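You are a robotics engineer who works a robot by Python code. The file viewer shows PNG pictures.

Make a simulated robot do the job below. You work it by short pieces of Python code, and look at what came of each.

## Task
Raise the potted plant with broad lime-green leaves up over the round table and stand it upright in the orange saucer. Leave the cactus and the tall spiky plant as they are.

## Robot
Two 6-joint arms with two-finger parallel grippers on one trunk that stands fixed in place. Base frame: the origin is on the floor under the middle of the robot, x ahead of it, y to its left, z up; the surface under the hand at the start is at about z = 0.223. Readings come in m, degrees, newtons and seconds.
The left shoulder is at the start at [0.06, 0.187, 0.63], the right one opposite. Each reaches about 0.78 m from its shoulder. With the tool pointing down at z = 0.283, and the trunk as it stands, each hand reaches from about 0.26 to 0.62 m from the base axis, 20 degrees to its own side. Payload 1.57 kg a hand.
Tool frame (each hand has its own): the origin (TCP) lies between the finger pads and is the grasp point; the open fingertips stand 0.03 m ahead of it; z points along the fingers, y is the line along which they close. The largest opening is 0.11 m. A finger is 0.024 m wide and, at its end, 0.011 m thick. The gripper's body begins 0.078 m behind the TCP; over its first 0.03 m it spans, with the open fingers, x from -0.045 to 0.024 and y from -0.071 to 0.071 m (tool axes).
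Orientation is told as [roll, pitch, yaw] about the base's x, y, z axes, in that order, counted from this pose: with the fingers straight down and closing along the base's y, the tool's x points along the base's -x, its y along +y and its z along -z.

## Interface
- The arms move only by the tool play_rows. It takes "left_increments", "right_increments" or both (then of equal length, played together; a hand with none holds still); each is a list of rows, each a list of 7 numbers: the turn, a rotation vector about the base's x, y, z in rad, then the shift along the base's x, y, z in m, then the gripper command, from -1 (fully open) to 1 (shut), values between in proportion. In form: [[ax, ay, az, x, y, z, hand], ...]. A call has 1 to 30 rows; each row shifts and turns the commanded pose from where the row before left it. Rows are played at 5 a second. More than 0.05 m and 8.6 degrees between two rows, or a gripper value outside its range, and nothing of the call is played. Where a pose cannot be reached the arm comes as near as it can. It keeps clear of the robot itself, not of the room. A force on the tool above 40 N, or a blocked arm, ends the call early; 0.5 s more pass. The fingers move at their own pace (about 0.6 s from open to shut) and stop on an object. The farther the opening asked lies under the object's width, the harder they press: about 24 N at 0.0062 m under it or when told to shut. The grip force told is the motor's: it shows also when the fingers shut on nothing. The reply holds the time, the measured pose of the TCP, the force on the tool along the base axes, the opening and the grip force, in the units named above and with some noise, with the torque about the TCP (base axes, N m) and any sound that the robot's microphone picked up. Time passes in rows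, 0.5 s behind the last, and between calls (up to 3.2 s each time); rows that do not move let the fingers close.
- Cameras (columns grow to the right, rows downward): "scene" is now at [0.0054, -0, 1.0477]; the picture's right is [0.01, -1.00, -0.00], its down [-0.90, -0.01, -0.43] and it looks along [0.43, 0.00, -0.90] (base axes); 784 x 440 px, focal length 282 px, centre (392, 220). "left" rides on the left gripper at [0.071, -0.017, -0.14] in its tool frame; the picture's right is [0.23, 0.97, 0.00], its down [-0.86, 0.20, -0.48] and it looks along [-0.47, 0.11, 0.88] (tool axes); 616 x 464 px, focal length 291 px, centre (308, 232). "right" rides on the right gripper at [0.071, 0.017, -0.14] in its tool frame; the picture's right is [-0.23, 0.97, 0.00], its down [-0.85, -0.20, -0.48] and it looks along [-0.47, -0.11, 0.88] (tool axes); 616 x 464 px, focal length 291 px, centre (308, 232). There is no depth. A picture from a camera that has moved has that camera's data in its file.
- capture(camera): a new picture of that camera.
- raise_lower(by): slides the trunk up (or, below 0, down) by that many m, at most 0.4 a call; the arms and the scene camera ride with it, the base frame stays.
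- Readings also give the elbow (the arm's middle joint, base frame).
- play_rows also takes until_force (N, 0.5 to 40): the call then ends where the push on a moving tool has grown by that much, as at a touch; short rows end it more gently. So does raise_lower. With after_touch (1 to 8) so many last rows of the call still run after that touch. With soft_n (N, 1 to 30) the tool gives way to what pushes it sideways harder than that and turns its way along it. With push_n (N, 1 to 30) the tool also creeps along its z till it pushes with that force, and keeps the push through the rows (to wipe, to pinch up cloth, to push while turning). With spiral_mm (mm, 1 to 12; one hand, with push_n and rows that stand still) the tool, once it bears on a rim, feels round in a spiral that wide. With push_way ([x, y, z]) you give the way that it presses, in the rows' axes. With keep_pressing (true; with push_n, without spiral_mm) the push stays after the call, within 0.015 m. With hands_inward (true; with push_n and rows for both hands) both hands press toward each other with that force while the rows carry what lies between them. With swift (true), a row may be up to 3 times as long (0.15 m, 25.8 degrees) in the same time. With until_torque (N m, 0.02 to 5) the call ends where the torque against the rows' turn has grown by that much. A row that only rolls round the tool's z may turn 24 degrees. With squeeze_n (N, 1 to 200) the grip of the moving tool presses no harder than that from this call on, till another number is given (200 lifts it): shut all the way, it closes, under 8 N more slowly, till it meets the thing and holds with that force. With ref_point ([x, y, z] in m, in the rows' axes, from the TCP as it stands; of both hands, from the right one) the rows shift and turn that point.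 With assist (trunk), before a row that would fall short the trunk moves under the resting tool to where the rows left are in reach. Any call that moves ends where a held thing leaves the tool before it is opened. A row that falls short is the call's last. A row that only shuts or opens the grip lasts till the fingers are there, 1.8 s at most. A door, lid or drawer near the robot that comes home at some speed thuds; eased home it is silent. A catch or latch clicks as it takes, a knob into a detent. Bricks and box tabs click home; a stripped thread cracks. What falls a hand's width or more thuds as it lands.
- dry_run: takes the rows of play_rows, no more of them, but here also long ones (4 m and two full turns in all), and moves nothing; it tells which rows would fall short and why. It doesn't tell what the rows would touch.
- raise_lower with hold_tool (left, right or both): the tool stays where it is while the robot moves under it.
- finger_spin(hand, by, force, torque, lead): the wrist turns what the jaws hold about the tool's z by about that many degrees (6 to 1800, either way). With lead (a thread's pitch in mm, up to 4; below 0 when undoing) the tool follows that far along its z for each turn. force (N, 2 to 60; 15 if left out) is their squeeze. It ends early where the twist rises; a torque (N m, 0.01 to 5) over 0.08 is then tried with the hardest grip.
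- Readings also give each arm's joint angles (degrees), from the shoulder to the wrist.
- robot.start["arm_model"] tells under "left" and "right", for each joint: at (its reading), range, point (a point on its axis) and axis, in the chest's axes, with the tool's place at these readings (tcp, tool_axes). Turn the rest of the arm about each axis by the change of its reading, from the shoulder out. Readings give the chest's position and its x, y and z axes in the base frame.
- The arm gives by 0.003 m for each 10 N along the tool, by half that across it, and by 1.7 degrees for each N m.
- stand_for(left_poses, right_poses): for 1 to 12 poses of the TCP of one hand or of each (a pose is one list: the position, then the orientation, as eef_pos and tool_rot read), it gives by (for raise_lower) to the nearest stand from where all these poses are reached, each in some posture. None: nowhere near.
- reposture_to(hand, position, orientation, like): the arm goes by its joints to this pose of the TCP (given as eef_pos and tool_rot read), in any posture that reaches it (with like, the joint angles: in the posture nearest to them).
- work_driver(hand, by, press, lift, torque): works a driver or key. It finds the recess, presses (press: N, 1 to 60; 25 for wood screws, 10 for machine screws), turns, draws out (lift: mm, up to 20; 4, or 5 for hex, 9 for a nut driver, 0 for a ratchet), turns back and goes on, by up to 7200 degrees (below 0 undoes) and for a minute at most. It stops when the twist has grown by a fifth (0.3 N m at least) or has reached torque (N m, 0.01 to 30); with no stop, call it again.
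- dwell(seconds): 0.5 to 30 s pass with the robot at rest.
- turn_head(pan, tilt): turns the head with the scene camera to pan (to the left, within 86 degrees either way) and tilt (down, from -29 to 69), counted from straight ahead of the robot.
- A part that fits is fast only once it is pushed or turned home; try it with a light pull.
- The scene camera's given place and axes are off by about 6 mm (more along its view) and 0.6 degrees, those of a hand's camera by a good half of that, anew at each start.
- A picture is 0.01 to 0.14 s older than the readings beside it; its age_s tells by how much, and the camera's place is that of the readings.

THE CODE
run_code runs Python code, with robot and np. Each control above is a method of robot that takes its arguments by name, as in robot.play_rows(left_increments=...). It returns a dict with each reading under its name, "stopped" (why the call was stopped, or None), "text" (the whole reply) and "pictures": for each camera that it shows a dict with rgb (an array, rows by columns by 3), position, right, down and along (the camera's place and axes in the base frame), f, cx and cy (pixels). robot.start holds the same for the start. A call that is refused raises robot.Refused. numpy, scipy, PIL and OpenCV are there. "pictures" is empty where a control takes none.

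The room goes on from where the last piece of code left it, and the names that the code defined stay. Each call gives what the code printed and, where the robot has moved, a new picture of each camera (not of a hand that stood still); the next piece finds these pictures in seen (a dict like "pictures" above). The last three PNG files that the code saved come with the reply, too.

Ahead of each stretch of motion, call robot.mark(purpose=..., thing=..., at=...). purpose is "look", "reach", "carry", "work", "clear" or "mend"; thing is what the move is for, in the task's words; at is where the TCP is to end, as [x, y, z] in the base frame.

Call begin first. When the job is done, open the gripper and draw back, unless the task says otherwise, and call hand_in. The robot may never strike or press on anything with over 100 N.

Request:
begin()

```text
The code runs in /workdir/runs/start0.
time: 0.0
left_eef_pos: [0.4297, 0.1032, 0.5242]
left_tool_rot: [0.0, -0.1, 0.0]
left_wrist_force: [0.2, 0.1, 0.2]
left_ft_torque: [0.01, 0.0, -0.01]
left_finger_gap: 0.1102
left_grasp_force: 0.1
left_joint angles: [-12.8, 24.5, 0.0, 98.1, 0.0, 57.3, 12.8]
left_elbow: [0.2045, 0.1509, 0.8786]
right_eef_pos: [0.4507, -0.2431, 0.4598]
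right_tool_rot: [-0.1, 0.1, 0.0]
right_wrist_force: [-0.8, 0.2, 0.0]
right_ft_torque: [0.0, 0.01, -0.03]
right_finger_gap: 0.1102
right_grasp_force: 0.1
right_joint angles: [8.0, 33.7, 0.0, 98.7, 0.0, 47.6, -8.0]
right_elbow: [0.2446, -0.213, 0.8497]
trunk travel left (down, up): [-0.158, 0.832]
chest position: [0.0008, -0.0004, 0.6291]
chest axes: [[1.0, 0.0, -0.0014], [0.0, 1.0, 0.0004], [0.0014, -0.0004, 1.0]]
head pan, tilt: [0.3, 64.4]
at 0 s; pictures: scene, right, left
```

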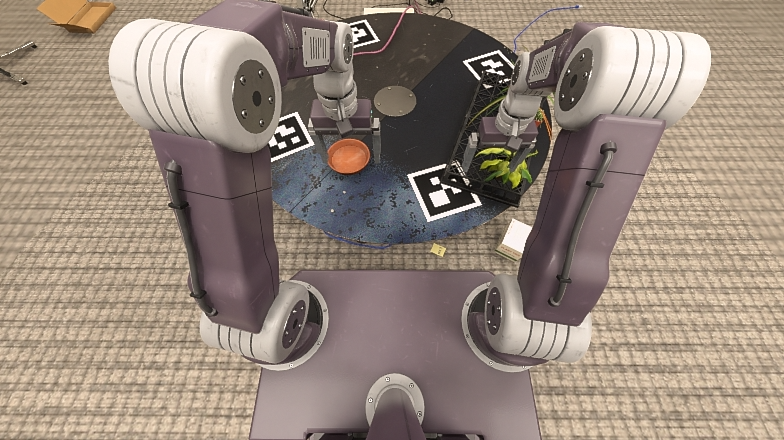

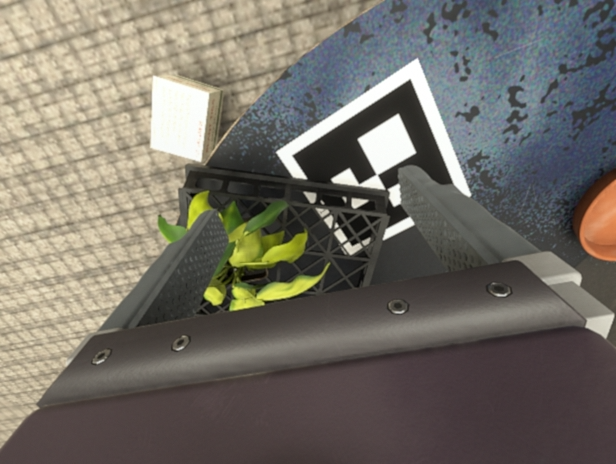

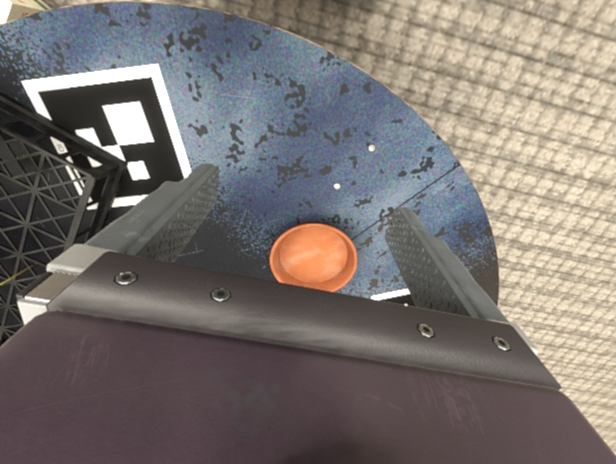

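```python
from PIL import Image
import cv2
print(robot.start.keys())
for k,v in robot.start['pictures'].items():
    print(k,{a:(b if a!='rgb' else b.shape) for a,b in v.items()})
print(robot.start['arm_model'])
def crop(p,box,s,name):
    im=Image.fromarray(np.asarray(p['rgb']).astype('uint8')).crop(box)
    im=im.resize((im.width*s,im.height*s),Image.LANCZOS); im.save(name)
P0=robot.start['pictures']
crop(P0['scene'],(420,40,600,230),6,'a.png')
crop(P0['right'],(130,140,420,340),4,'b.png')
```

```text
dict_keys(['stopped', 'text', 'time', 'left_eef_pos', 'left_tool_rot', 'left_wrist_force', 'left_ft_torque', 'left_finger_gap', 'left_grasp_force', 'left_joint angles', 'left_elbow', 'right_eef_pos', 'right_tool_rot', 'right_wrist_force', 'right_ft_torque', 'right_finger_gap', 'right_grasp_force', 'right_joint angles', 'right_elbow', 'trunk travel left (down, up)', 'chest position', 'chest axes', 'head pan, tilt', 'pictures', 'arm_model'])
scene {'position': array([ 0.0054, -0.    ,  1.0477]), 'right': array([ 6.e-03, -1.e+00, -4.e-04]), 'down': array([-0.9026, -0.0053, -0.4304]), 'along': array([ 0.4304,  0.003 , -0.9026]), 'f': 281.8, 'cx': 392.0, 'cy': 220.0, 'age_s': 0.029, 'rgb': (440, 784, 3)}
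right {'position': array([ 0.3806, -0.2253,  0.6007]), 'right': array([ 2.278e-01,  9.737e-01, -4.000e-04]), 'down': array([ 0.8556, -0.2   ,  0.4775]), 'along': array([ 0.4649, -0.1091, -0.8786]), 'f': 290.7, 'cx': 308.0, 'cy': 232.0, 'age_s': 0.023, 'rgb': (464, 616, 3)}
left {'position': array([0.3591, 0.0854, 0.665 ]), 'right': array([-0.2286,  0.9736,  0.0024]), 'down': array([0.8553, 0.1996, 0.4781]), 'along': array([ 0.465 ,  0.1113, -0.8783]), 'f': 290.7, 'cx': 308.0, 'cy': 232.0, 'age_s': 0.053, 'rgb': (464, 616, 3)}
{'left': {'at': [-12.83, 24.47, 0.0, 98.13, 0.01, 57.34, 12.82], 'range': [[-129.0, 129.0], [-18.0, 155.0], [0.0, 0.0], [2.0, 147.0], [-164.0, 164.0], [-55.0, 115.0], [-172.0, 172.0]], 'point': [[0.0592, 0.1876, -0.0997], [0.0591, 0.1876, 0.0003], [0.0936, 0.1798, 0.0784], [0.2038, 0.1547, 0.2468], [0.2874, 0.1356, 0.2317], [0.4279, 0.1036, 0.1398], [0.4281, 0.1036, 0.0698]], 'axis': [[-0.0014, 0.0004, 1.0], [0.2221, 0.975, -0.0001], [0.0, 0.0, 0.0], [0.2221, 0.975, -0.0001], [-0.8222, 0.1873, 0.5375], [0.222, 0.975, -0.0002], [-0.0025, 0.0007, 1.0]], 'slides': [False, False, False, False, False, False, False], 'tcp': [0.4285, 0.1034, -0.1032], 'tool_axes': [[-1.0, 0.0001, -0.0025], [0.0001, 1.0, -0.0007], [0.0025, -0.0007, -1.0]]}, 'right': {'at': [8.01, 33.7, 0.0, 98.68, 0.0, 47.6, -8.01], 'range': [[-129.0, 129.0], [-18.0, 155.0], [0.0, 0.0], [2.0, 147.0], [-164.0, 164.0], [-55.0, 115.0], [-172.0, 172.0]], 'point': [[0.0592, -0.1872, -0.0995], [0.0591, -0.1871, 0.0005], [0.1061, -0.1937, 0.0719], [0.2432, -0.213, 0.2199], [0.3244, -0.2244, 0.1905], [0.4496, -0.242, 0.0755], [0.4497, -0.2421, 0.0055]], 'axis': [[0.0014, -0.0004, -1.0], [0.1393, 0.9903, -0.0002], [0.0, 0.0, 0.0], [0.1393, 0.9903, -0.0002], [0.7325, -0.1031, -0.6729], [0.1393, 0.9903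, -0.0002], [0.0018, -0.0004, -1.0]], 'slides': [False, False, False, False, False, False, False], 'tcp': [0.45, -0.2421, -0.1675], 'tool_axes': [[-1.0, -0.0001, -0.0018], [-0.0001, 1.0, -0.0004], [0.0018, -0.0004, -1.0]]}}
at 0 s; pictures: a.png, b.png
```

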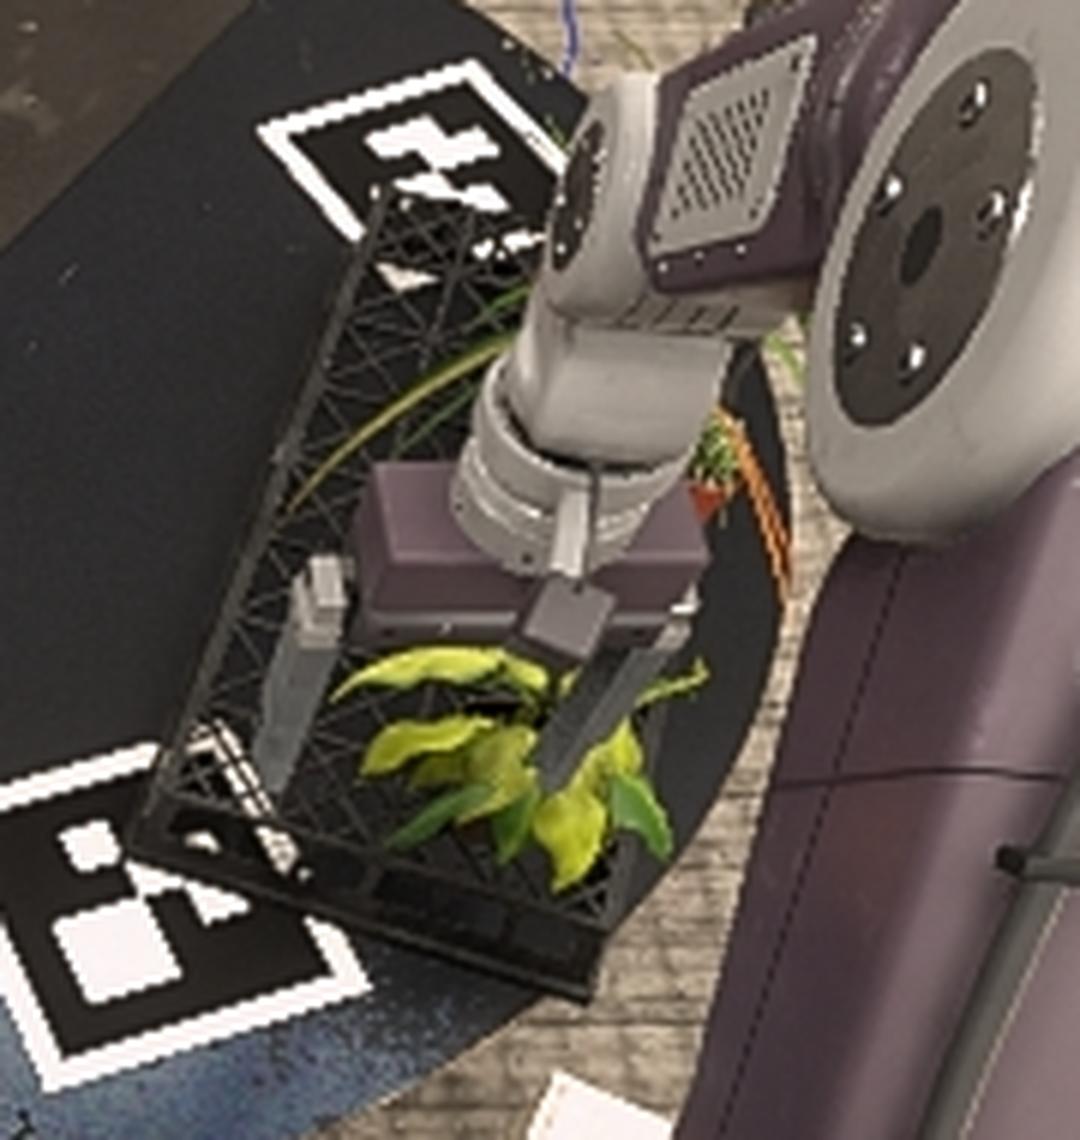

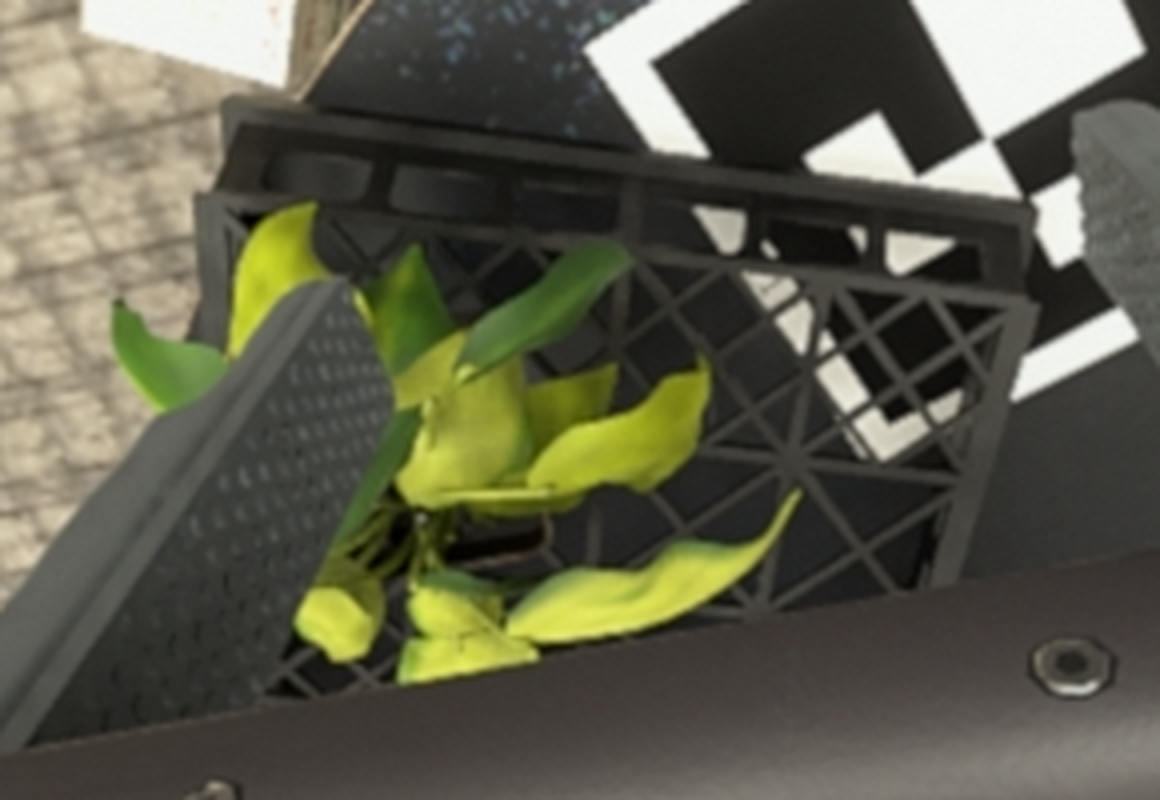

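```python
def ray(p,u,v):
    d=np.array(p['along'])+(u-p['cx'])/p['f']*np.array(p['right'])+(v-p['cy'])/p['f']*np.array(p['down'])
    return np.array(p['position']),d/np.linalg.norm(d)
def onz(p,u,v,z):
    o,d=ray(p,u,v); return o+d*(z-o[2])/d[2]
def tri(*obs):
    A=np.zeros((3,3));b=np.zeros(3);R=[]
    for p,u,v in obs:
        o,d=ray(p,u,v);M=np.eye(3)-np.outer(d,d);A+=M;b+=M@o;R.append((o,M))
    x=np.linalg.solve(A,b)
    return x.round(4),[round(float(np.linalg.norm(M@(x-o))),4) for o,M in R]
def proj(p,X):
    d=np.array(X)-np.array(p['position']);z=d@np.array(p['along'])
    return np.array([p['cx']+p['f']*(d@np.array(p['right']))/z,p['cy']+p['f']*(d@np.array(p['down']))/z])
def avgcap(cam,n=6):
    ps=[robot.capture(camera=cam)['pictures'][cam] for i in range(n)]
    p=dict(ps[-1]); p['rgb']=np.mean([q['rgb'].astype(float) for q in ps],0); return p
S0=avgcap('scene');R0=avgcap('right');L0=avgcap('left')
def crop(p,box,s,name,gam=1.0,grid=10,pts=None):
    a=np.asarray(p['rgb']).astype(float)
    a=(255*(a/255)**gam).clip(0,255).astype('uint8')
    im=Image.fromarray(a).crop(box)
    im=np.array(im.resize((im.width*s,im.height*s),Image.BICUBIC))
    for u in range((box[0]//grid+1)*grid,box[2],grid):
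        x=int((u-box[0]+.5)*s); cv2.line(im,(x,0),(x,8),(255,0,0),1)
        if u%(2*grid)==0: cv2.putText(im,str(u),(x-12,20),0,.4,(255,0,0),1)
    for v in range((box[1]//grid+1)*grid,box[3],grid):
        y=int((v-box[1]+.5)*s); cv2.line(im,(0,y),(8,y),(255,0,0),1)
        if v%(2*grid)==0: cv2.putText(im,str(v),(10,y+4),0,.4,(255,0,0),1)
    if pts is not None:
        for X in pts:
            u,v=proj(p,X); cv2.circle(im,(int((u-box[0]+.5)*s),int((v-box[1]+.5)*s)),2,(0,255,255),-1)
    Image.fromarray(im).save(name)
crop(S0,(400,120,560,230),7,'a.png',.6)
crop(R0,(140,40,480,330),3,'b.png',.6)
crop(L0,(0,40,400,340),3,'c.png',.7)
```

```text
at 0 s; pictures: a.png, b.png, c.png
```

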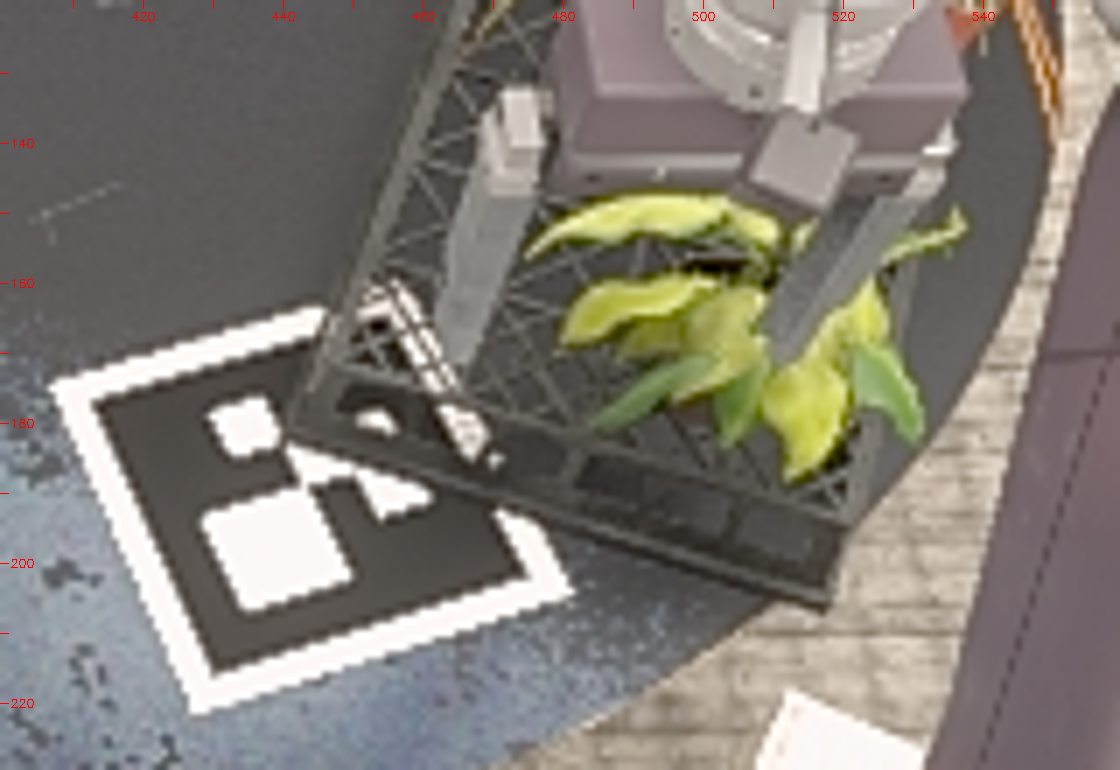

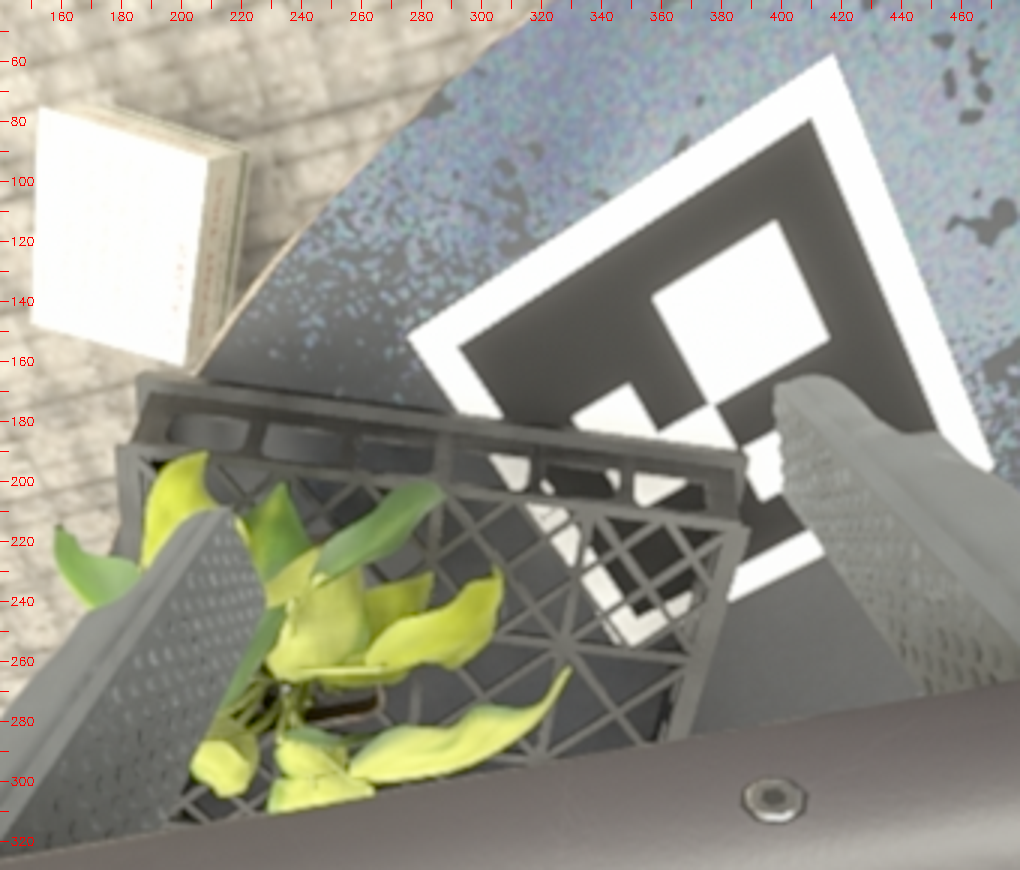

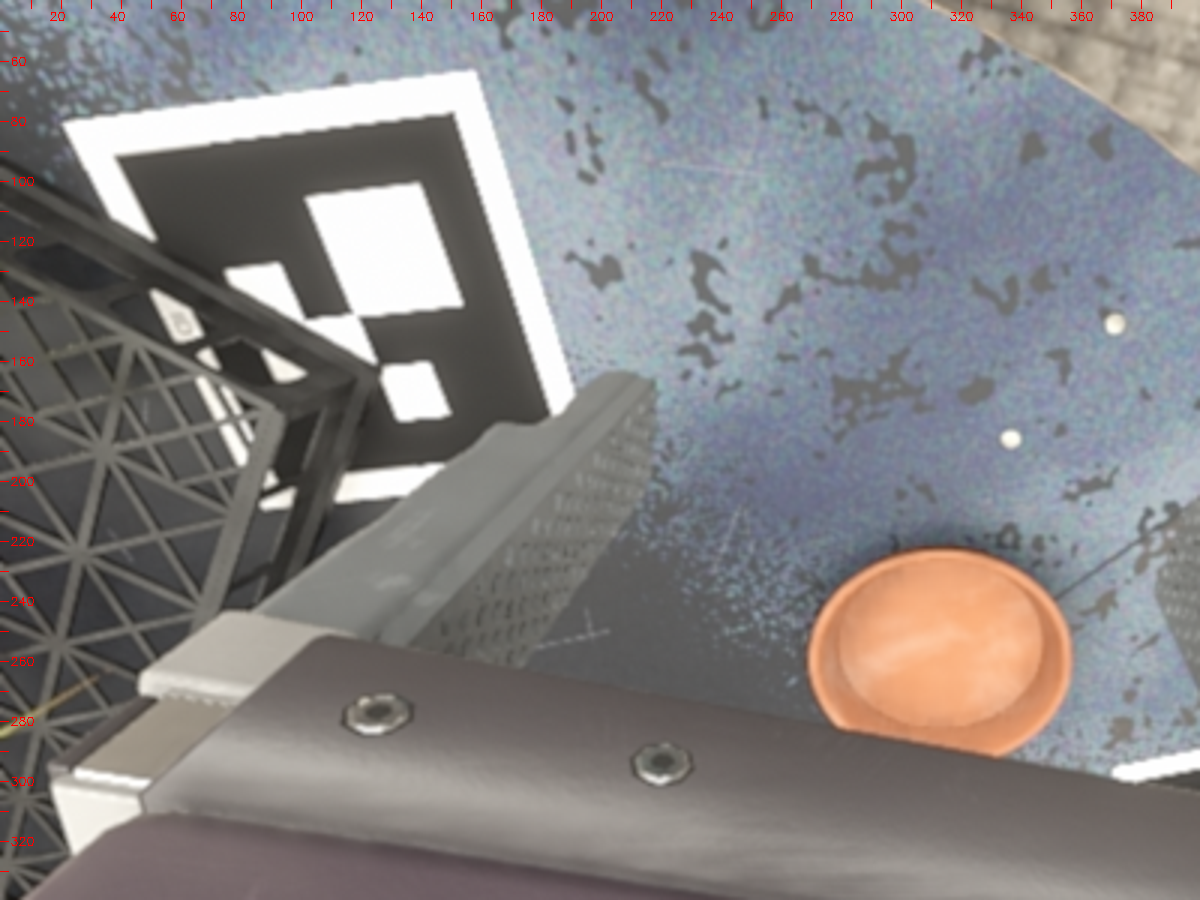

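```python
def cS(x,y): return (S0,400+x/7-.5,120+y/7-.5)
def cR(x,y): return (R0,140+x/3-.5,40+y/3-.5)
def cL(x,y): return (L0,0+x/3-.5,40+y/3-.5)
print('marker A',tri(cS(195,715),cR(834,54),cL(475,70)))
print('marker A in',tri(cS(215,676),cR(811,118),cL(454,112)))
print('marker B',tri(cS(574,593),cR(407,337),cL(63,123)))
print('marker B in',tri(cS(529,574),cR(459,348),cL(116,157)))
print('sq',tri(cS(247,613),cR(777,220),cL(420,182)), tri(cS(352,578),cR(652,297),cL(305,197)), tri(cS(200,514),cR(830,338),cL(463,305)))
print('crate top near-left',tri(cS(322,362),cR(747,527),cL(283,405)))
print('crate bottom near-left',tri(cS(283,432),cR(745,455),cL(380,368)))
print('crate top near-right',tri(cS(855,525),cR(118,447)))
print('crate bot near-right',tri(cS(828,610),cR(138,375)))
print('star',tri(cR(565,648),cL(107,450)))
print('leaf tips')
print('long',tri(cS(525,258),cR(570,668)))
print('2',tri(cS(562,346),cR(497,566)))
print('green l',tri(cS(592,430),cR(443,492)))
print('green m',tri(cS(728,447),cR(283,483)))
print('lime',tri(cS(788,481),cR(207,452)))
print('green r',tri(cS(921,442),cR(57,524)))
print('low',tri(cS(620,355),cR(432,572)))
crop(S0,(300,120,400,200),10,'a.png',.8)
crop(R0,(190,220,300,315),10,'b.png',.5)
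crop(S0,(470,135,545,195),14,'c.png',.5)
```

```text
marker A (array([ 0.3913, -0.1073,  0.2298]), [0.0036, 0.0023, 0.0016])
marker A in (array([ 0.4103, -0.1169,  0.2303]), [0.004, 0.0023, 0.0023])
marker B (array([ 0.4558, -0.2891,  0.2254]), [0.0048, 0.0029, 0.0023])
marker B in (array([ 0.4651, -0.2685,  0.2266]), [0.005, 0.0028, 0.0027])
sq (array([ 0.443 , -0.1328,  0.2309]), [0.0047, 0.0027, 0.0027]) (array([ 0.4619, -0.1846,  0.2296]), [0.0039, 0.0021, 0.0023]) (array([ 0.4948, -0.1142,  0.232 ]), [0.0037, 0.0015, 0.0029])
crate top near-left (array([ 0.5426, -0.1674,  0.2885]), [0.0032, 0.0027, 0.0042])
crate bottom near-left (array([ 0.5368, -0.155 ,  0.2356]), [0.0057, 0.0018, 0.0052])
crate top near-right (array([ 0.4598, -0.4001,  0.2835]), [0.0034, 0.0034])
crate bot near-right (array([ 0.4438, -0.4048,  0.2336]), [0.0036, 0.0036])
star (array([ 0.5828, -0.247 ,  0.2868]), [0.0027, 0.0027])
leaf tips
long (array([ 0.5362, -0.241 ,  0.3751]), [0.0003, 0.0003])
2 (array([ 0.5046, -0.2574,  0.3571]), [0.0003, 0.0003])
green l (array([ 0.4889, -0.2762,  0.3201]), [0.0034, 0.0034])
green m (array([ 0.4696, -0.3259,  0.3341]), [0.0043, 0.0043])
lime (array([ 0.4568, -0.351 ,  0.326 ]), [0.0054, 0.0054])
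green r (array([ 0.4698, -0.408 ,  0.3328]), [0.0054, 0.0054])
low (array([ 0.4987, -0.2784,  0.3611]), [0.0022, 0.0022])
at 0 s; pictures: a.png, b.png, c.png
```

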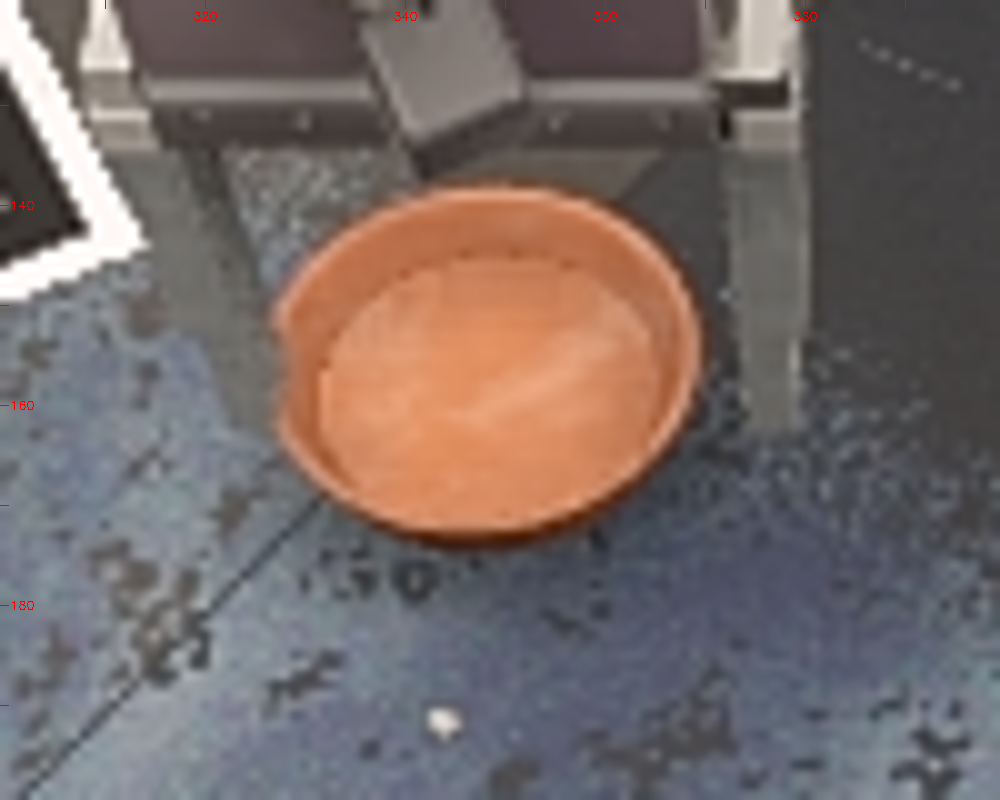

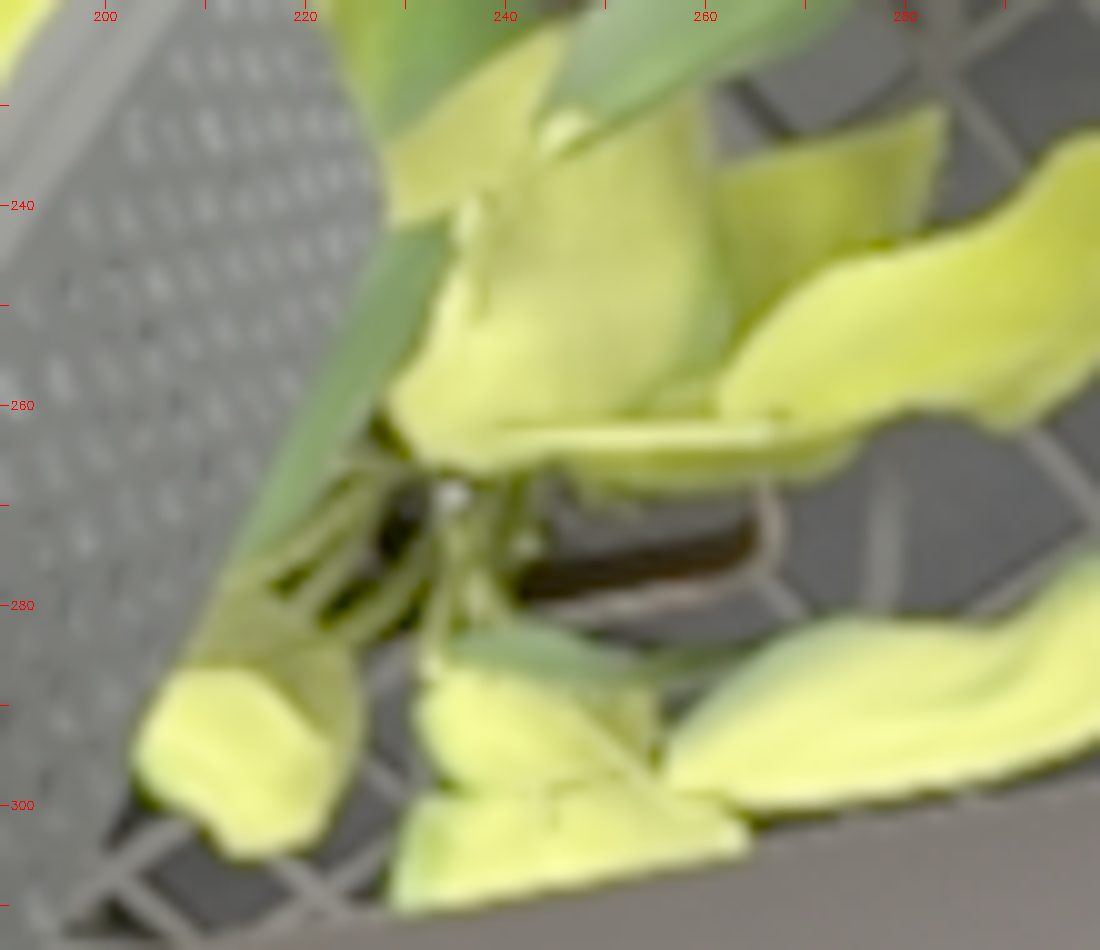

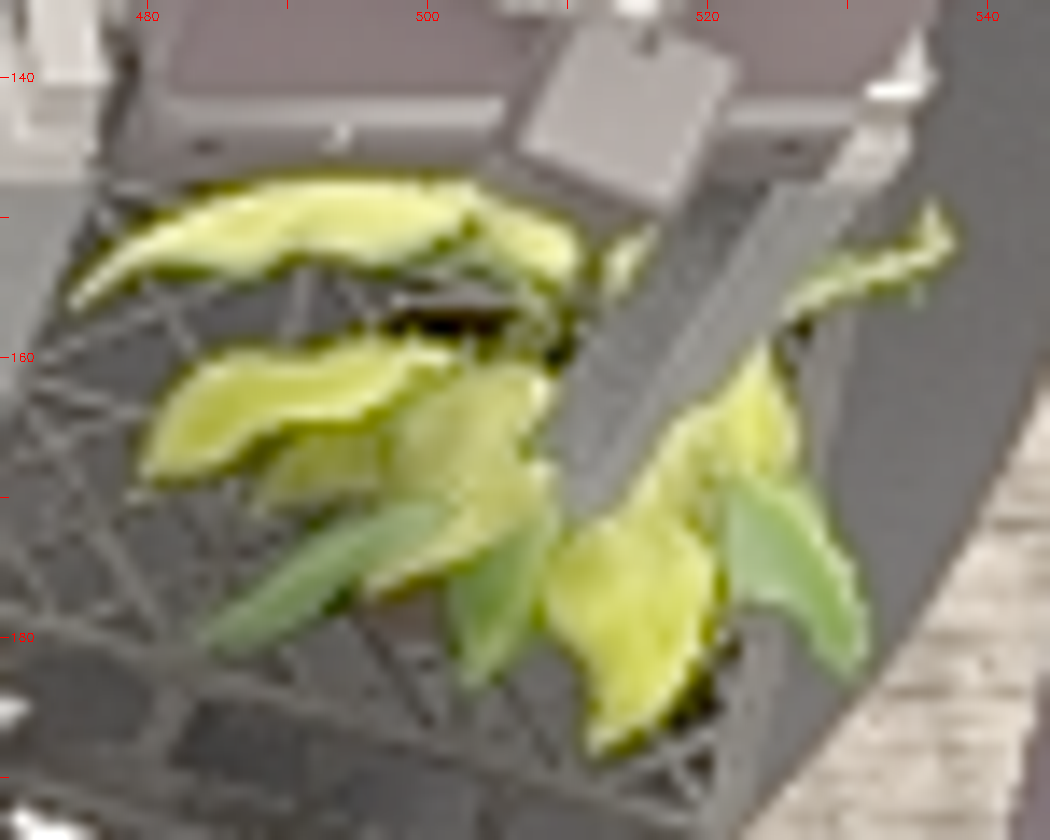

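```python
print('pot far-left corner',tri((S0,497.4,155.6),(R0,266.5,277)))
print('pot bottom near?',onz(S0,496,179,.285),onz(S0,501,180,.285))
for z in (.33,.34,.35,.36):
    print(z,onz(R0,266.5,277,z).round(3),onz(R0,242,280.5,z).round(3),onz(R0,266,268,z).round(3),onz(R0,222,284,z).round(3))
print('saucer rim centre',tri((S0,348,155.3),(L0,313,259)))
print('saucer floor centre',tri((S0,348.3,158.8),(L0,313,253.5)))
for z in (.24,.25,.26): print(z,onz(L0,269,259,z).round(3),onz(L0,357,259,z).round(3),onz(L0,313,222,z).round(3))
print('pebbles',tri((S0,343.8,191.6),(L0,336.5,185.8)))
crop(S0,(440,30,580,150),8,'a.png',.6)
```

```text
pot far-left corner (array([ 0.511 , -0.2911,  0.413 ]), [0.0015, 0.0015])
pot bottom near? [ 0.51736336 -0.33161978  0.285     ] [ 0.51362399 -0.34711073  0.285     ]
0.33 [ 0.571 -0.319  0.33 ] [ 0.569 -0.348  0.33 ] [ 0.558 -0.316  0.33 ] [ 0.569 -0.373  0.33 ]
0.34 [ 0.564 -0.316  0.34 ] [ 0.562 -0.344  0.34 ] [ 0.552 -0.313  0.34 ] [ 0.562 -0.368  0.34 ]
0.35 [ 0.557 -0.312  0.35 ] [ 0.555 -0.339  0.35 ] [ 0.545 -0.309  0.35 ] [ 0.555 -0.362  0.35 ]
0.36 [ 0.55  -0.309  0.36 ] [ 0.548 -0.335  0.36 ] [ 0.539 -0.306  0.36 ] [ 0.548 -0.357  0.36 ]
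saucer rim centre (array([0.587 , 0.1468, 0.3135]), [0.0004, 0.0004])
saucer floor centre (array([0.597 , 0.1504, 0.2825]), [0.0002, 0.0002])
0.24 [0.652 0.085 0.24 ] [0.617 0.235 0.24 ] [0.564 0.143 0.24 ]
0.25 [0.645 0.085 0.25 ] [0.611 0.232 0.25 ] [0.559 0.142 0.25 ]
0.26 [0.638 0.085 0.26 ] [0.605 0.228 0.26 ] [0.554 0.14  0.26 ]
pebbles (array([0.497 , 0.1645, 0.236 ]), [0.0004, 0.0004])
at 0 s; pictures: a.png
```

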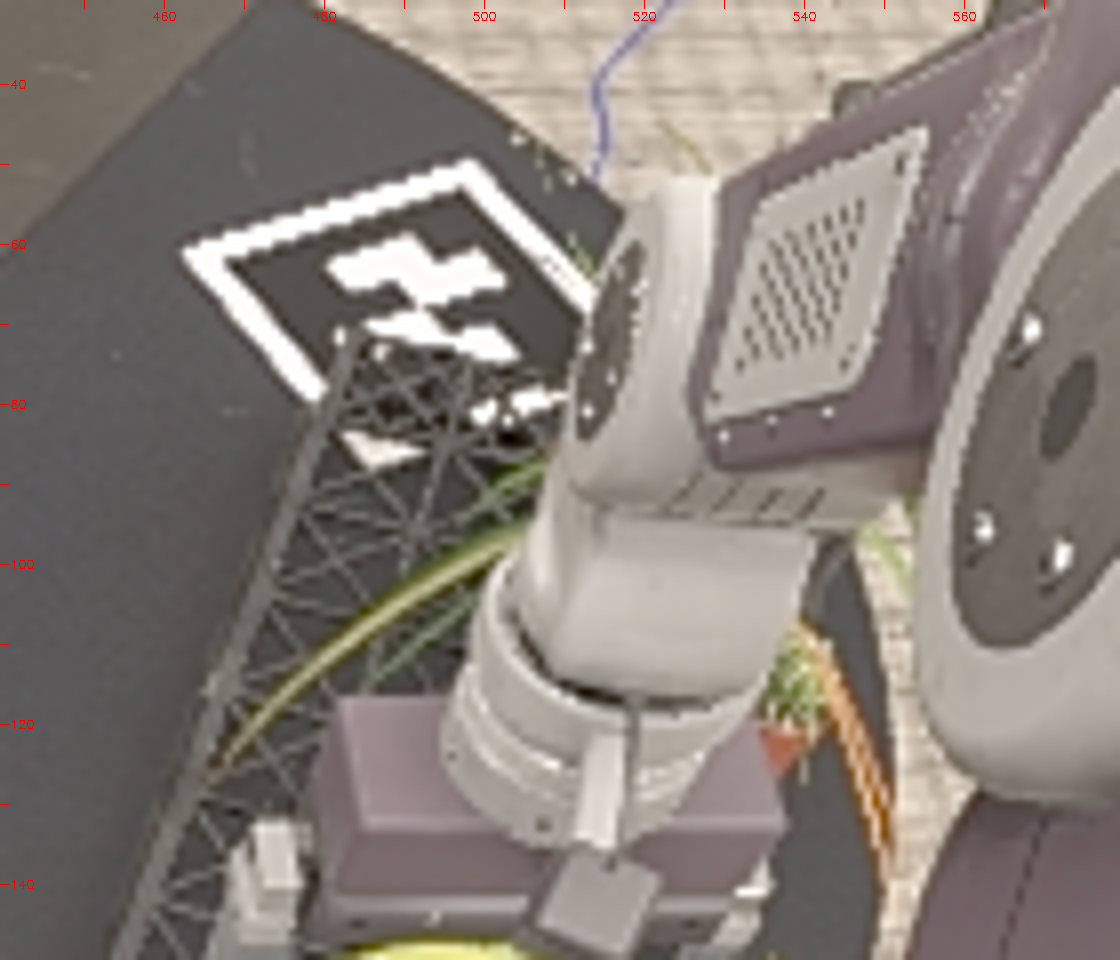

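```python
from scipy.spatial.transform import Rotation as Rot, Slerp
from scipy.interpolate import CubicSpline, PchipInterpolator
D0=np.diag([-1.,1,-1])
def Rof(rpy): return Rot.from_euler('xyz',rpy,degrees=True)
def axes(rpy): return Rof(rpy).as_matrix()@D0
cur={'right':(np.array(robot.start['right_eef_pos']),np.array(robot.start['right_tool_rot'])),
     'left':(np.array(robot.start['left_eef_pos']),np.array(robot.start['left_tool_rot']))}
def path(wps,n,ts=None,ease=True):
    P=np.array([np.r_[p,r] for p,r in wps],float)
    if ts is None:
        d=np.linalg.norm(np.diff(P[:,:3],axis=0),axis=1)+0.002*np.linalg.norm(np.diff(P[:,3:],axis=0),axis=1)
        ts=np.r_[0,np.cumsum(d)]/d.sum()
    f=PchipInterpolator(ts,P)
    s=np.linspace(0,1,n+1)
    if ease: s=0.5*s+0.5*(3*s**2-2*s**3)
    return f(s)
def rows(Q,g):
    out=[];g=np.broadcast_to(g,(len(Q)-1,))
    for a,b,gg in zip(Q[:-1],Q[1:],g):
        out.append([float(x) for x in np.r_[(Rof(b[3:])*Rof(a[3:]).inv()).as_rotvec(),b[:3]-a[:3],gg]])
    return out
for pitch in (-55,-65,-75,-85):
    a=np.radians(90+pitch); z=np.array([np.cos(a),-0.08*np.cos(a),-np.sin(a)])
    G=np.array([.525,-.345,.325]); pre=G-0.13*z
    Q=path([cur['right'],(pre,[0,pitch,-5])],14)
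    Q2=path([(pre,[0,pitch,-5]),(G,[0,pitch,-5])],5)
    Q3=path([(G,[0,pitch,-5]),(G+[0,0,.06],[0,pitch,-5]),([.625,.16,.37],[0,pitch,28]),([.625,.16,.27],[0,pitch,28])],10)
    r=robot.dry_run(right_increments=rows(Q,-1)+rows(Q2,-1)+rows(Q3,-1)); print(pitch,pre.round(3),r['text'])
    print(robot.stand_for(right_poses=[list(pre)+[0,pitch,-5],list(G)+[0,pitch,-5],[.625,.16,.27,0,pitch,28]])['text'])
```

```text
-55 [ 0.419 -0.336  0.4  ] right hand would fall short: row 7, 8, 9, 10, 11, 12, 13, 14, 15, 16, 17, 18, 19, 20, 21, 22, 23, 24, 25, 26, 27, 28, 29 (row 7: the arm can't take that pose from this posture; short by 0.008 m and 4.0 degrees; the last pose is in reach with the trunk moved by 0.05 m; with assist the robot looks for a place from which the rows are in reach)
by: None
-65 [ 0.407 -0.336  0.38 ] right hand would fall short: row 6, 7, 8, 9, 10, 11, 12, 13, 14, 15, 16, 17, 18, 19, 20, 21, 22, 23, 24, 25, 26, 27, 28, 29 (row 6: the arm can't take that pose from this posture; short by 0.009 m and 5.0 degrees; another posture of the arm reaches the last pose; with assist the robot looks for a place from which the rows are in reach)
by: None
-75 [ 0.399 -0.335  0.359] right hand would fall short: row 5, 6, 7, 8, 9, 10, 11, 12, 13, 14, 15, 16, 17, 18, 19, 20, 21, 22, 23, 24, 25, 26, 27, 28, 29 (row 5: the arm can't take that pose from this posture; short by 0.005 m and 2.0 degrees; another posture of the arm reaches the last pose; with assist the robot looks for a place from which the rows are in reach)
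by: None
-85 [ 0.395 -0.335  0.336] right hand would fall short: row 5, 6, 7, 8, 9, 10, 11, 12, 13, 14, 15, 16, 17, 18, 19, 20, 21, 22, 23, 24, 25, 26, 27, 28, 29 (row 5: the arm can't take that pose from this posture; short by 0.012 m and 6.0 degrees; no clear posture reaches the last pose from here; with assist the robot looks for a place from which the rows are in reach)
by: None
at 0 s; pictures: scene
```

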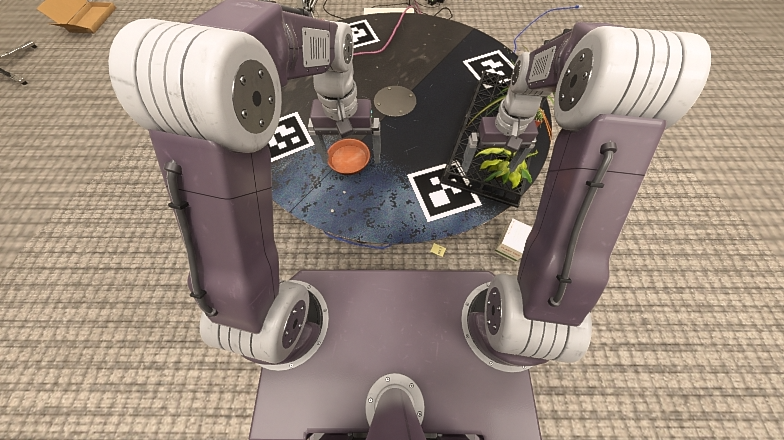

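```python
from scipy.optimize import least_squares
AM=robot.start['arm_model']
def fk(q,hand='right',chest=0.6291):
    m=AM[hand];R=np.eye(3);t=np.zeros(3);pts=[]
    for i in range(7):
        a=np.array(m['axis'][i]);p=np.array(m['point'][i]);pts.append(R@p+t)
        if np.linalg.norm(a)<.5: continue
        Ri=Rot.from_rotvec(a/np.linalg.norm(a)*np.radians(q[i]-m['at'][i])).as_matrix()
        t=t+R@(p-Ri@p);R=R@Ri
    c=np.array([0.0008,-0.0004,chest])
    return R@np.array(m['tcp'])+t+c,R@np.array(m['tool_axes']).T,np.array(pts)+c
idx=[0,1,3,4,5,6]
def ik(p,Rt,q0,hand='right',chest=0.6291):
    def f(x):
        q=np.zeros(7);q[idx]=x;P,R,_=fk(q,hand,chest)
        return np.r_[(P-p)*5,Rot.from_matrix(R@Rt.T).as_rotvec()]
    s=least_squares(f,np.array(q0,float)[idx],method='lm');q=np.zeros(7);q[idx]=s.x
    return q,np.linalg.norm(s.fun)
q0=robot.start['right_joint angles'];print(fk(q0)[0])
np.set_printoptions(suppress=True,linewidth=200,precision=3)
for chest in (.629,.55,.475):
  for pitch in (-45,-55,-65,-75):
    yaw=-5
    z=axes([0,pitch,yaw])[:,2];G=np.array([.525,-.345,.325])
    o=[]
    for p,y in ((G-.11*z,yaw),(G,yaw),(np.array([.625,.16,.27]),30)):
        q,e=ik(p,axes([0,pitch,y]),[10,60,0,120,0,-30,0],chest=chest);o.append(str(q[idx].round(0))+('!' if e>.01 else ''))
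    print(chest,pitch,*o)
```

```text
[ 0.45067566 -0.24241301  0.46152711]
0.629 -45 [ 32.  41. 137. -28. -43.   2.] [ 26.  60. 113. -24. -39.   4.] [-32.  92.  41. -34.   3.  36.]
0.629 -55 [ 37.  52. 141. -28. -66.  -7.] [ 28.  66. 116. -22. -56.  -1.] [-32.  92.  51.   6. -17.  -5.]
0.629 -65 [ 42.  66. 140. -33. -86. -15.] [ 29.  73. 115. -23. -72.  -3.] [-32.  96.  52.   4. -33.  -2.]
0.629 -75 [  46.   80.  133.  -40. -100.  -21.] [ 31.  81. 111. -25. -86.  -5.] [-32. 104.  45.   3. -44.  -2.]
0.55 -45 [ 32.  23. 138. -42. -29.  18.] [ 26.  45. 119. -30. -30.  11.] [ -32.   76.   57.  144.   -3. -143.]
0.55 -55 [ 37.  31. 146. -33. -53.   2.] [ 28.  50. 124. -25. -49.   3.] [-32.  76.  67.   6. -18.  -4.]
0.55 -65 [ 42.  46. 149. -34. -77.  -9.] [ 29.  57. 125. -24. -67.  -1.] [-32.  79.  70.   4. -34.  -2.]
0.55 -75 [ 46.  62. 146. -39. -97. -18.] [ 31.  65. 124. -25. -83.  -4.] [-32.  85.  69.   3. -49.  -1.]
0.475 -45 [ 32.   9. 134. -78. -19.  58.] [ 26.  32. 120. -46. -21.  29.] [-32.  65.  63. -11.   8.  13.]
0.475 -55 [ 37.  13. 145. -45. -37.  19.] [ 28.  35. 127. -31. -38.  11.] [-32.  64.  74.   8. -13.  -7.]
0.475 -65 [ 42.  24. 152. -38. -62.   2.] [ 29.  41. 131. -26. -57.   4.] [-32.  66.  80.   4. -31.  -3.]
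0.475 -75 [ 46.  42. 154. -39. -87. -10.] [ 31.  49. 132. -26. -75.  -0.] [-32.  71.  81.   3. -47.  -2.]
at 0 s; pictures: none, as the robot has not moved
```

```python
for pitch in (-50,-55,-58,-60,-62):
  for yaw in (-5,-18):
    z=axes([0,pitch,yaw])[:,2];G=np.array([.525,-.345,.325])
    L=lambda p,r:[float(x) for x in list(p)+list(r)]
    print(pitch,yaw,[robot.stand_for(right_poses=ps)['text'] for ps in ([L(G-.13*z,[0,pitch,yaw])],[L(G,[0,pitch,yaw])],[L([.625,.16,.27],[0,pitch,30])],[L(G-.13*z,[0,pitch,yaw]),L(G,[0,pitch,yaw]),L([.625,.16,.27],[0,pitch,30])])])
for p,pitch in (((.40,-.33,.39),-55),((.40,-.33,.36),-55),((.40,-.33,.34),-55),((.42,-.33,.34),-55),((.42,-.33,.36),-58)):
    q,e=ik(np.array(p),axes([0,pitch,-5]),[10,60,0,120,0,-30,0],chest=.475);print(p,pitch,q[idx].round(0),fk(q,chest=.475)[2][[3,5]])
```

```text
-50 -5 ['by: 0.0', 'by: 0.0', 'by: None', 'by: None']
-50 -18 ['by: None', 'by: 0.0', 'by: None', 'by: None']
-55 -5 ['by: 0.0', 'by: -0.1', 'by: None', 'by: None']
-55 -18 ['by: None', 'by: -0.1', 'by: None', 'by: None']
-58 -5 ['by: 0.0', 'by: -0.1', 'by: None', 'by: None']
-58 -18 ['by: None', 'by: -0.1', 'by: None', 'by: None']
-60 -5 ['by: 0.0', 'by: -0.1', 'by: None', 'by: None']
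-60 -18 ['by: None', 'by: None', 'by: None', 'by: None']
-62 -5 ['by: 0.0', 'by: None', 'by: 0.0', 'by: None']
-62 -18 ['by: None', 'by: None', 'by: 0.0', 'by: None']
(0.4, -0.33, 0.39) -55 [ 41.   8. 152. -49. -40.  18.] [[ 0.113 -0.235  0.754]
 [ 0.202 -0.313  0.529]]
(0.4, -0.33, 0.36) -55 [ 41.  16. 154. -42. -47.   8.] [[ 0.143 -0.261  0.741]
 [ 0.202 -0.313  0.499]]
(0.4, -0.33, 0.34) -55 [ 41.  22. 154. -38. -52.   3.] [[ 0.163 -0.279  0.728]
 [ 0.202 -0.313  0.479]]
(0.42, -0.33, 0.34) -55 [ 38.  23. 150. -36. -50.   5.] [[ 0.173 -0.275  0.725]
 [ 0.222 -0.313  0.479]]
(0.42, -0.33, 0.36) -58 [ 39.  20. 152. -37. -51.   6.] [[ 0.16  -0.268  0.733]
 [ 0.215 -0.312  0.489]]
at 0 s; pictures: scene
```

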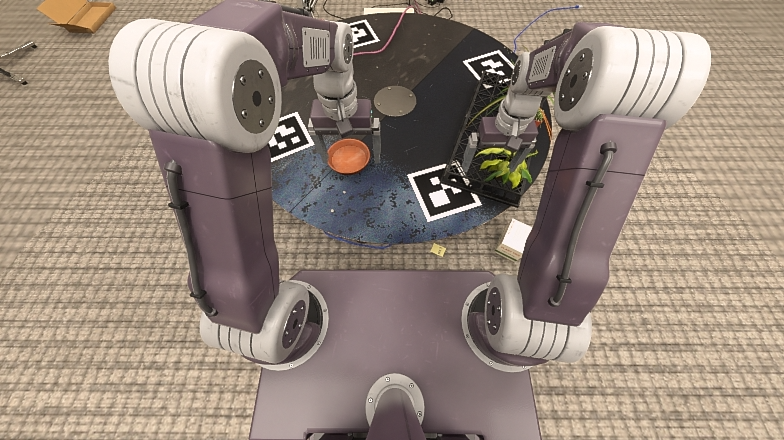

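```python
def campose(hand,p,rpy):
    A=axes(rpy);s=1 if hand=='left' else -1
    return dict(position=np.array(p)+A@[.071,-.017*s,-.14],right=A@[.228*s,.974,0],down=A@[-.855,.2*s,-.478],along=A@[-.465,.11*s,.878],f=290.7,cx=308,cy=232)
for p,r in (((.42,.30,.51),(-45,0,0)),((.42,.29,.50),(-50,0,0)),((.42,.30,.52),(-40,0,0))):
    c=campose('left',p,r);print(c['position'],[proj(c,X).round() for X in ([.53,-.345,.285],[.53,-.345,.44],[.625,.16,.24],[.70,.16,.25],[.625,.16,.40],[.7,-.45,.35])])
    Q=path([cur['left'],(p,r)],10);print(robot.dry_run(left_increments=rows(Q,-1))['text'])
    print(ik(np.array(p),axes(r),robot.start['left_joint angles'],'left'))
```

```text
[0.349 0.387 0.621] [array([181., 126.]), array([107., 121.]), array([332., 261.]), array([318., 295.]), array([260., 292.]), array([139., 176.])]
every row is in reach
(array([ 38.316,  47.622,   0.   ,  77.148,  33.681,  87.552, -49.765]), np.float64(3.844663734180177e-16))
[0.349 0.386 0.603] [array([204., 130.]), array([134., 125.]), array([347., 272.]), array([331., 306.]), array([269., 300.]), array([163., 179.])]
every row is in reach
(array([ 38.74 ,  50.907,   0.   ,  76.95 ,  36.649,  89.103, -51.917]), np.float64(7.657188326055648e-16))
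[0.349 0.377 0.638] [array([158., 122.]), array([ 79., 119.]), array([321., 255.]), array([309., 288.]), array([254., 288.]), array([114., 176.])]
every row is in reach
(array([ 36.749,  43.353,   0.   ,  79.553,  31.097,  84.677, -47.437]), np.float64(7.34191812049127e-16))
at 0 s; pictures: scene
```

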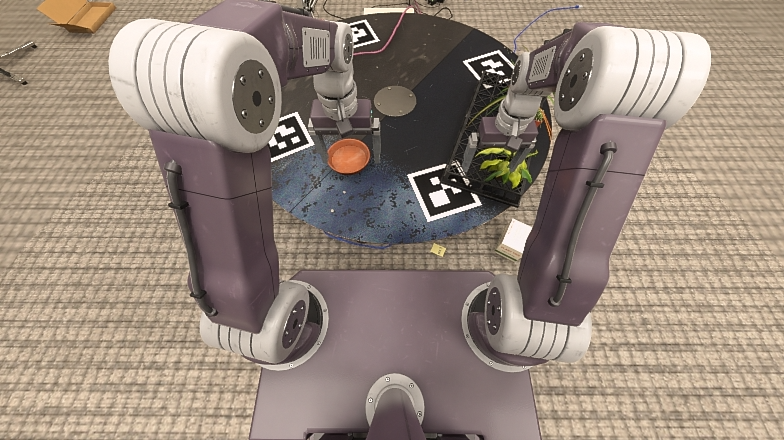

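```python
p,r=np.array([.44,.31,.51]),np.array([-45,-6,5.])
c=campose('left',p,r);print([proj(c,X).round() for X in ([.53,-.345,.285],[.53,-.345,.44],[.625,.16,.24],[.70,.16,.25])])
Q=path([cur['left'],(p,r)],10)
robot.mark(purpose='clear',thing='the way to the orange saucer',at=[float(x) for x in p])
res=robot.play_rows(left_increments=rows(Q,-1));print(res['text']);cur['left']=(p,r)
L1=avgcap('left',8);S1=avgcap('scene',8)
crop(L1,(70,30,230,170),7,'a.png',.6)
```

```text
[array([180.,  79.]), array([102.,  75.]), array([337., 222.]), array([323., 256.])]
time: 3.2
left_eef_pos: [0.4403, 0.3114, 0.512]
left_tool_rot: [-45.0, -5.7, 4.8]
left_wrist_force: [0.1, 0.9, -0.6]
left_ft_torque: [-0.03, 0.01, 0.01]
left_finger_gap: 0.1102
left_grasp_force: 0.0
left_joint angles: [40.1, 46.4, 0.0, 79.1, 38.5, 82.9, -52.6]
left_elbow: [0.2369, 0.3341, 0.7991]
right_eef_pos: [0.4512, -0.2428, 0.4602]
right_tool_rot: [-0.1, 0.1, 0.0]
right_wrist_force: [0.4, -1.3, 0.5]
right_ft_torque: [-0.01, 0.02, 0.01]
right_finger_gap: 0.1102
right_grasp_force: 0.1
right_joint angles: [8.0, 33.8, 0.0, 98.4, 0.0, 47.8, -8.1]
right_elbow: [0.245, -0.2141, 0.845]
left joints allow a turn about the tool's z of: [120.0, -220.0]
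trunk travel left (down, up): [-0.158, 0.832]
chest position: [0.0011, 0.0001, 0.6293]
chest axes: [[1.0, 0.0, -0.0015], [0.0, 1.0, -0.0006], [0.0015, 0.0006, 1.0]]
head pan, tilt: [0.3, 64.4]
at 3 s; pictures: scene, left, a.png
```

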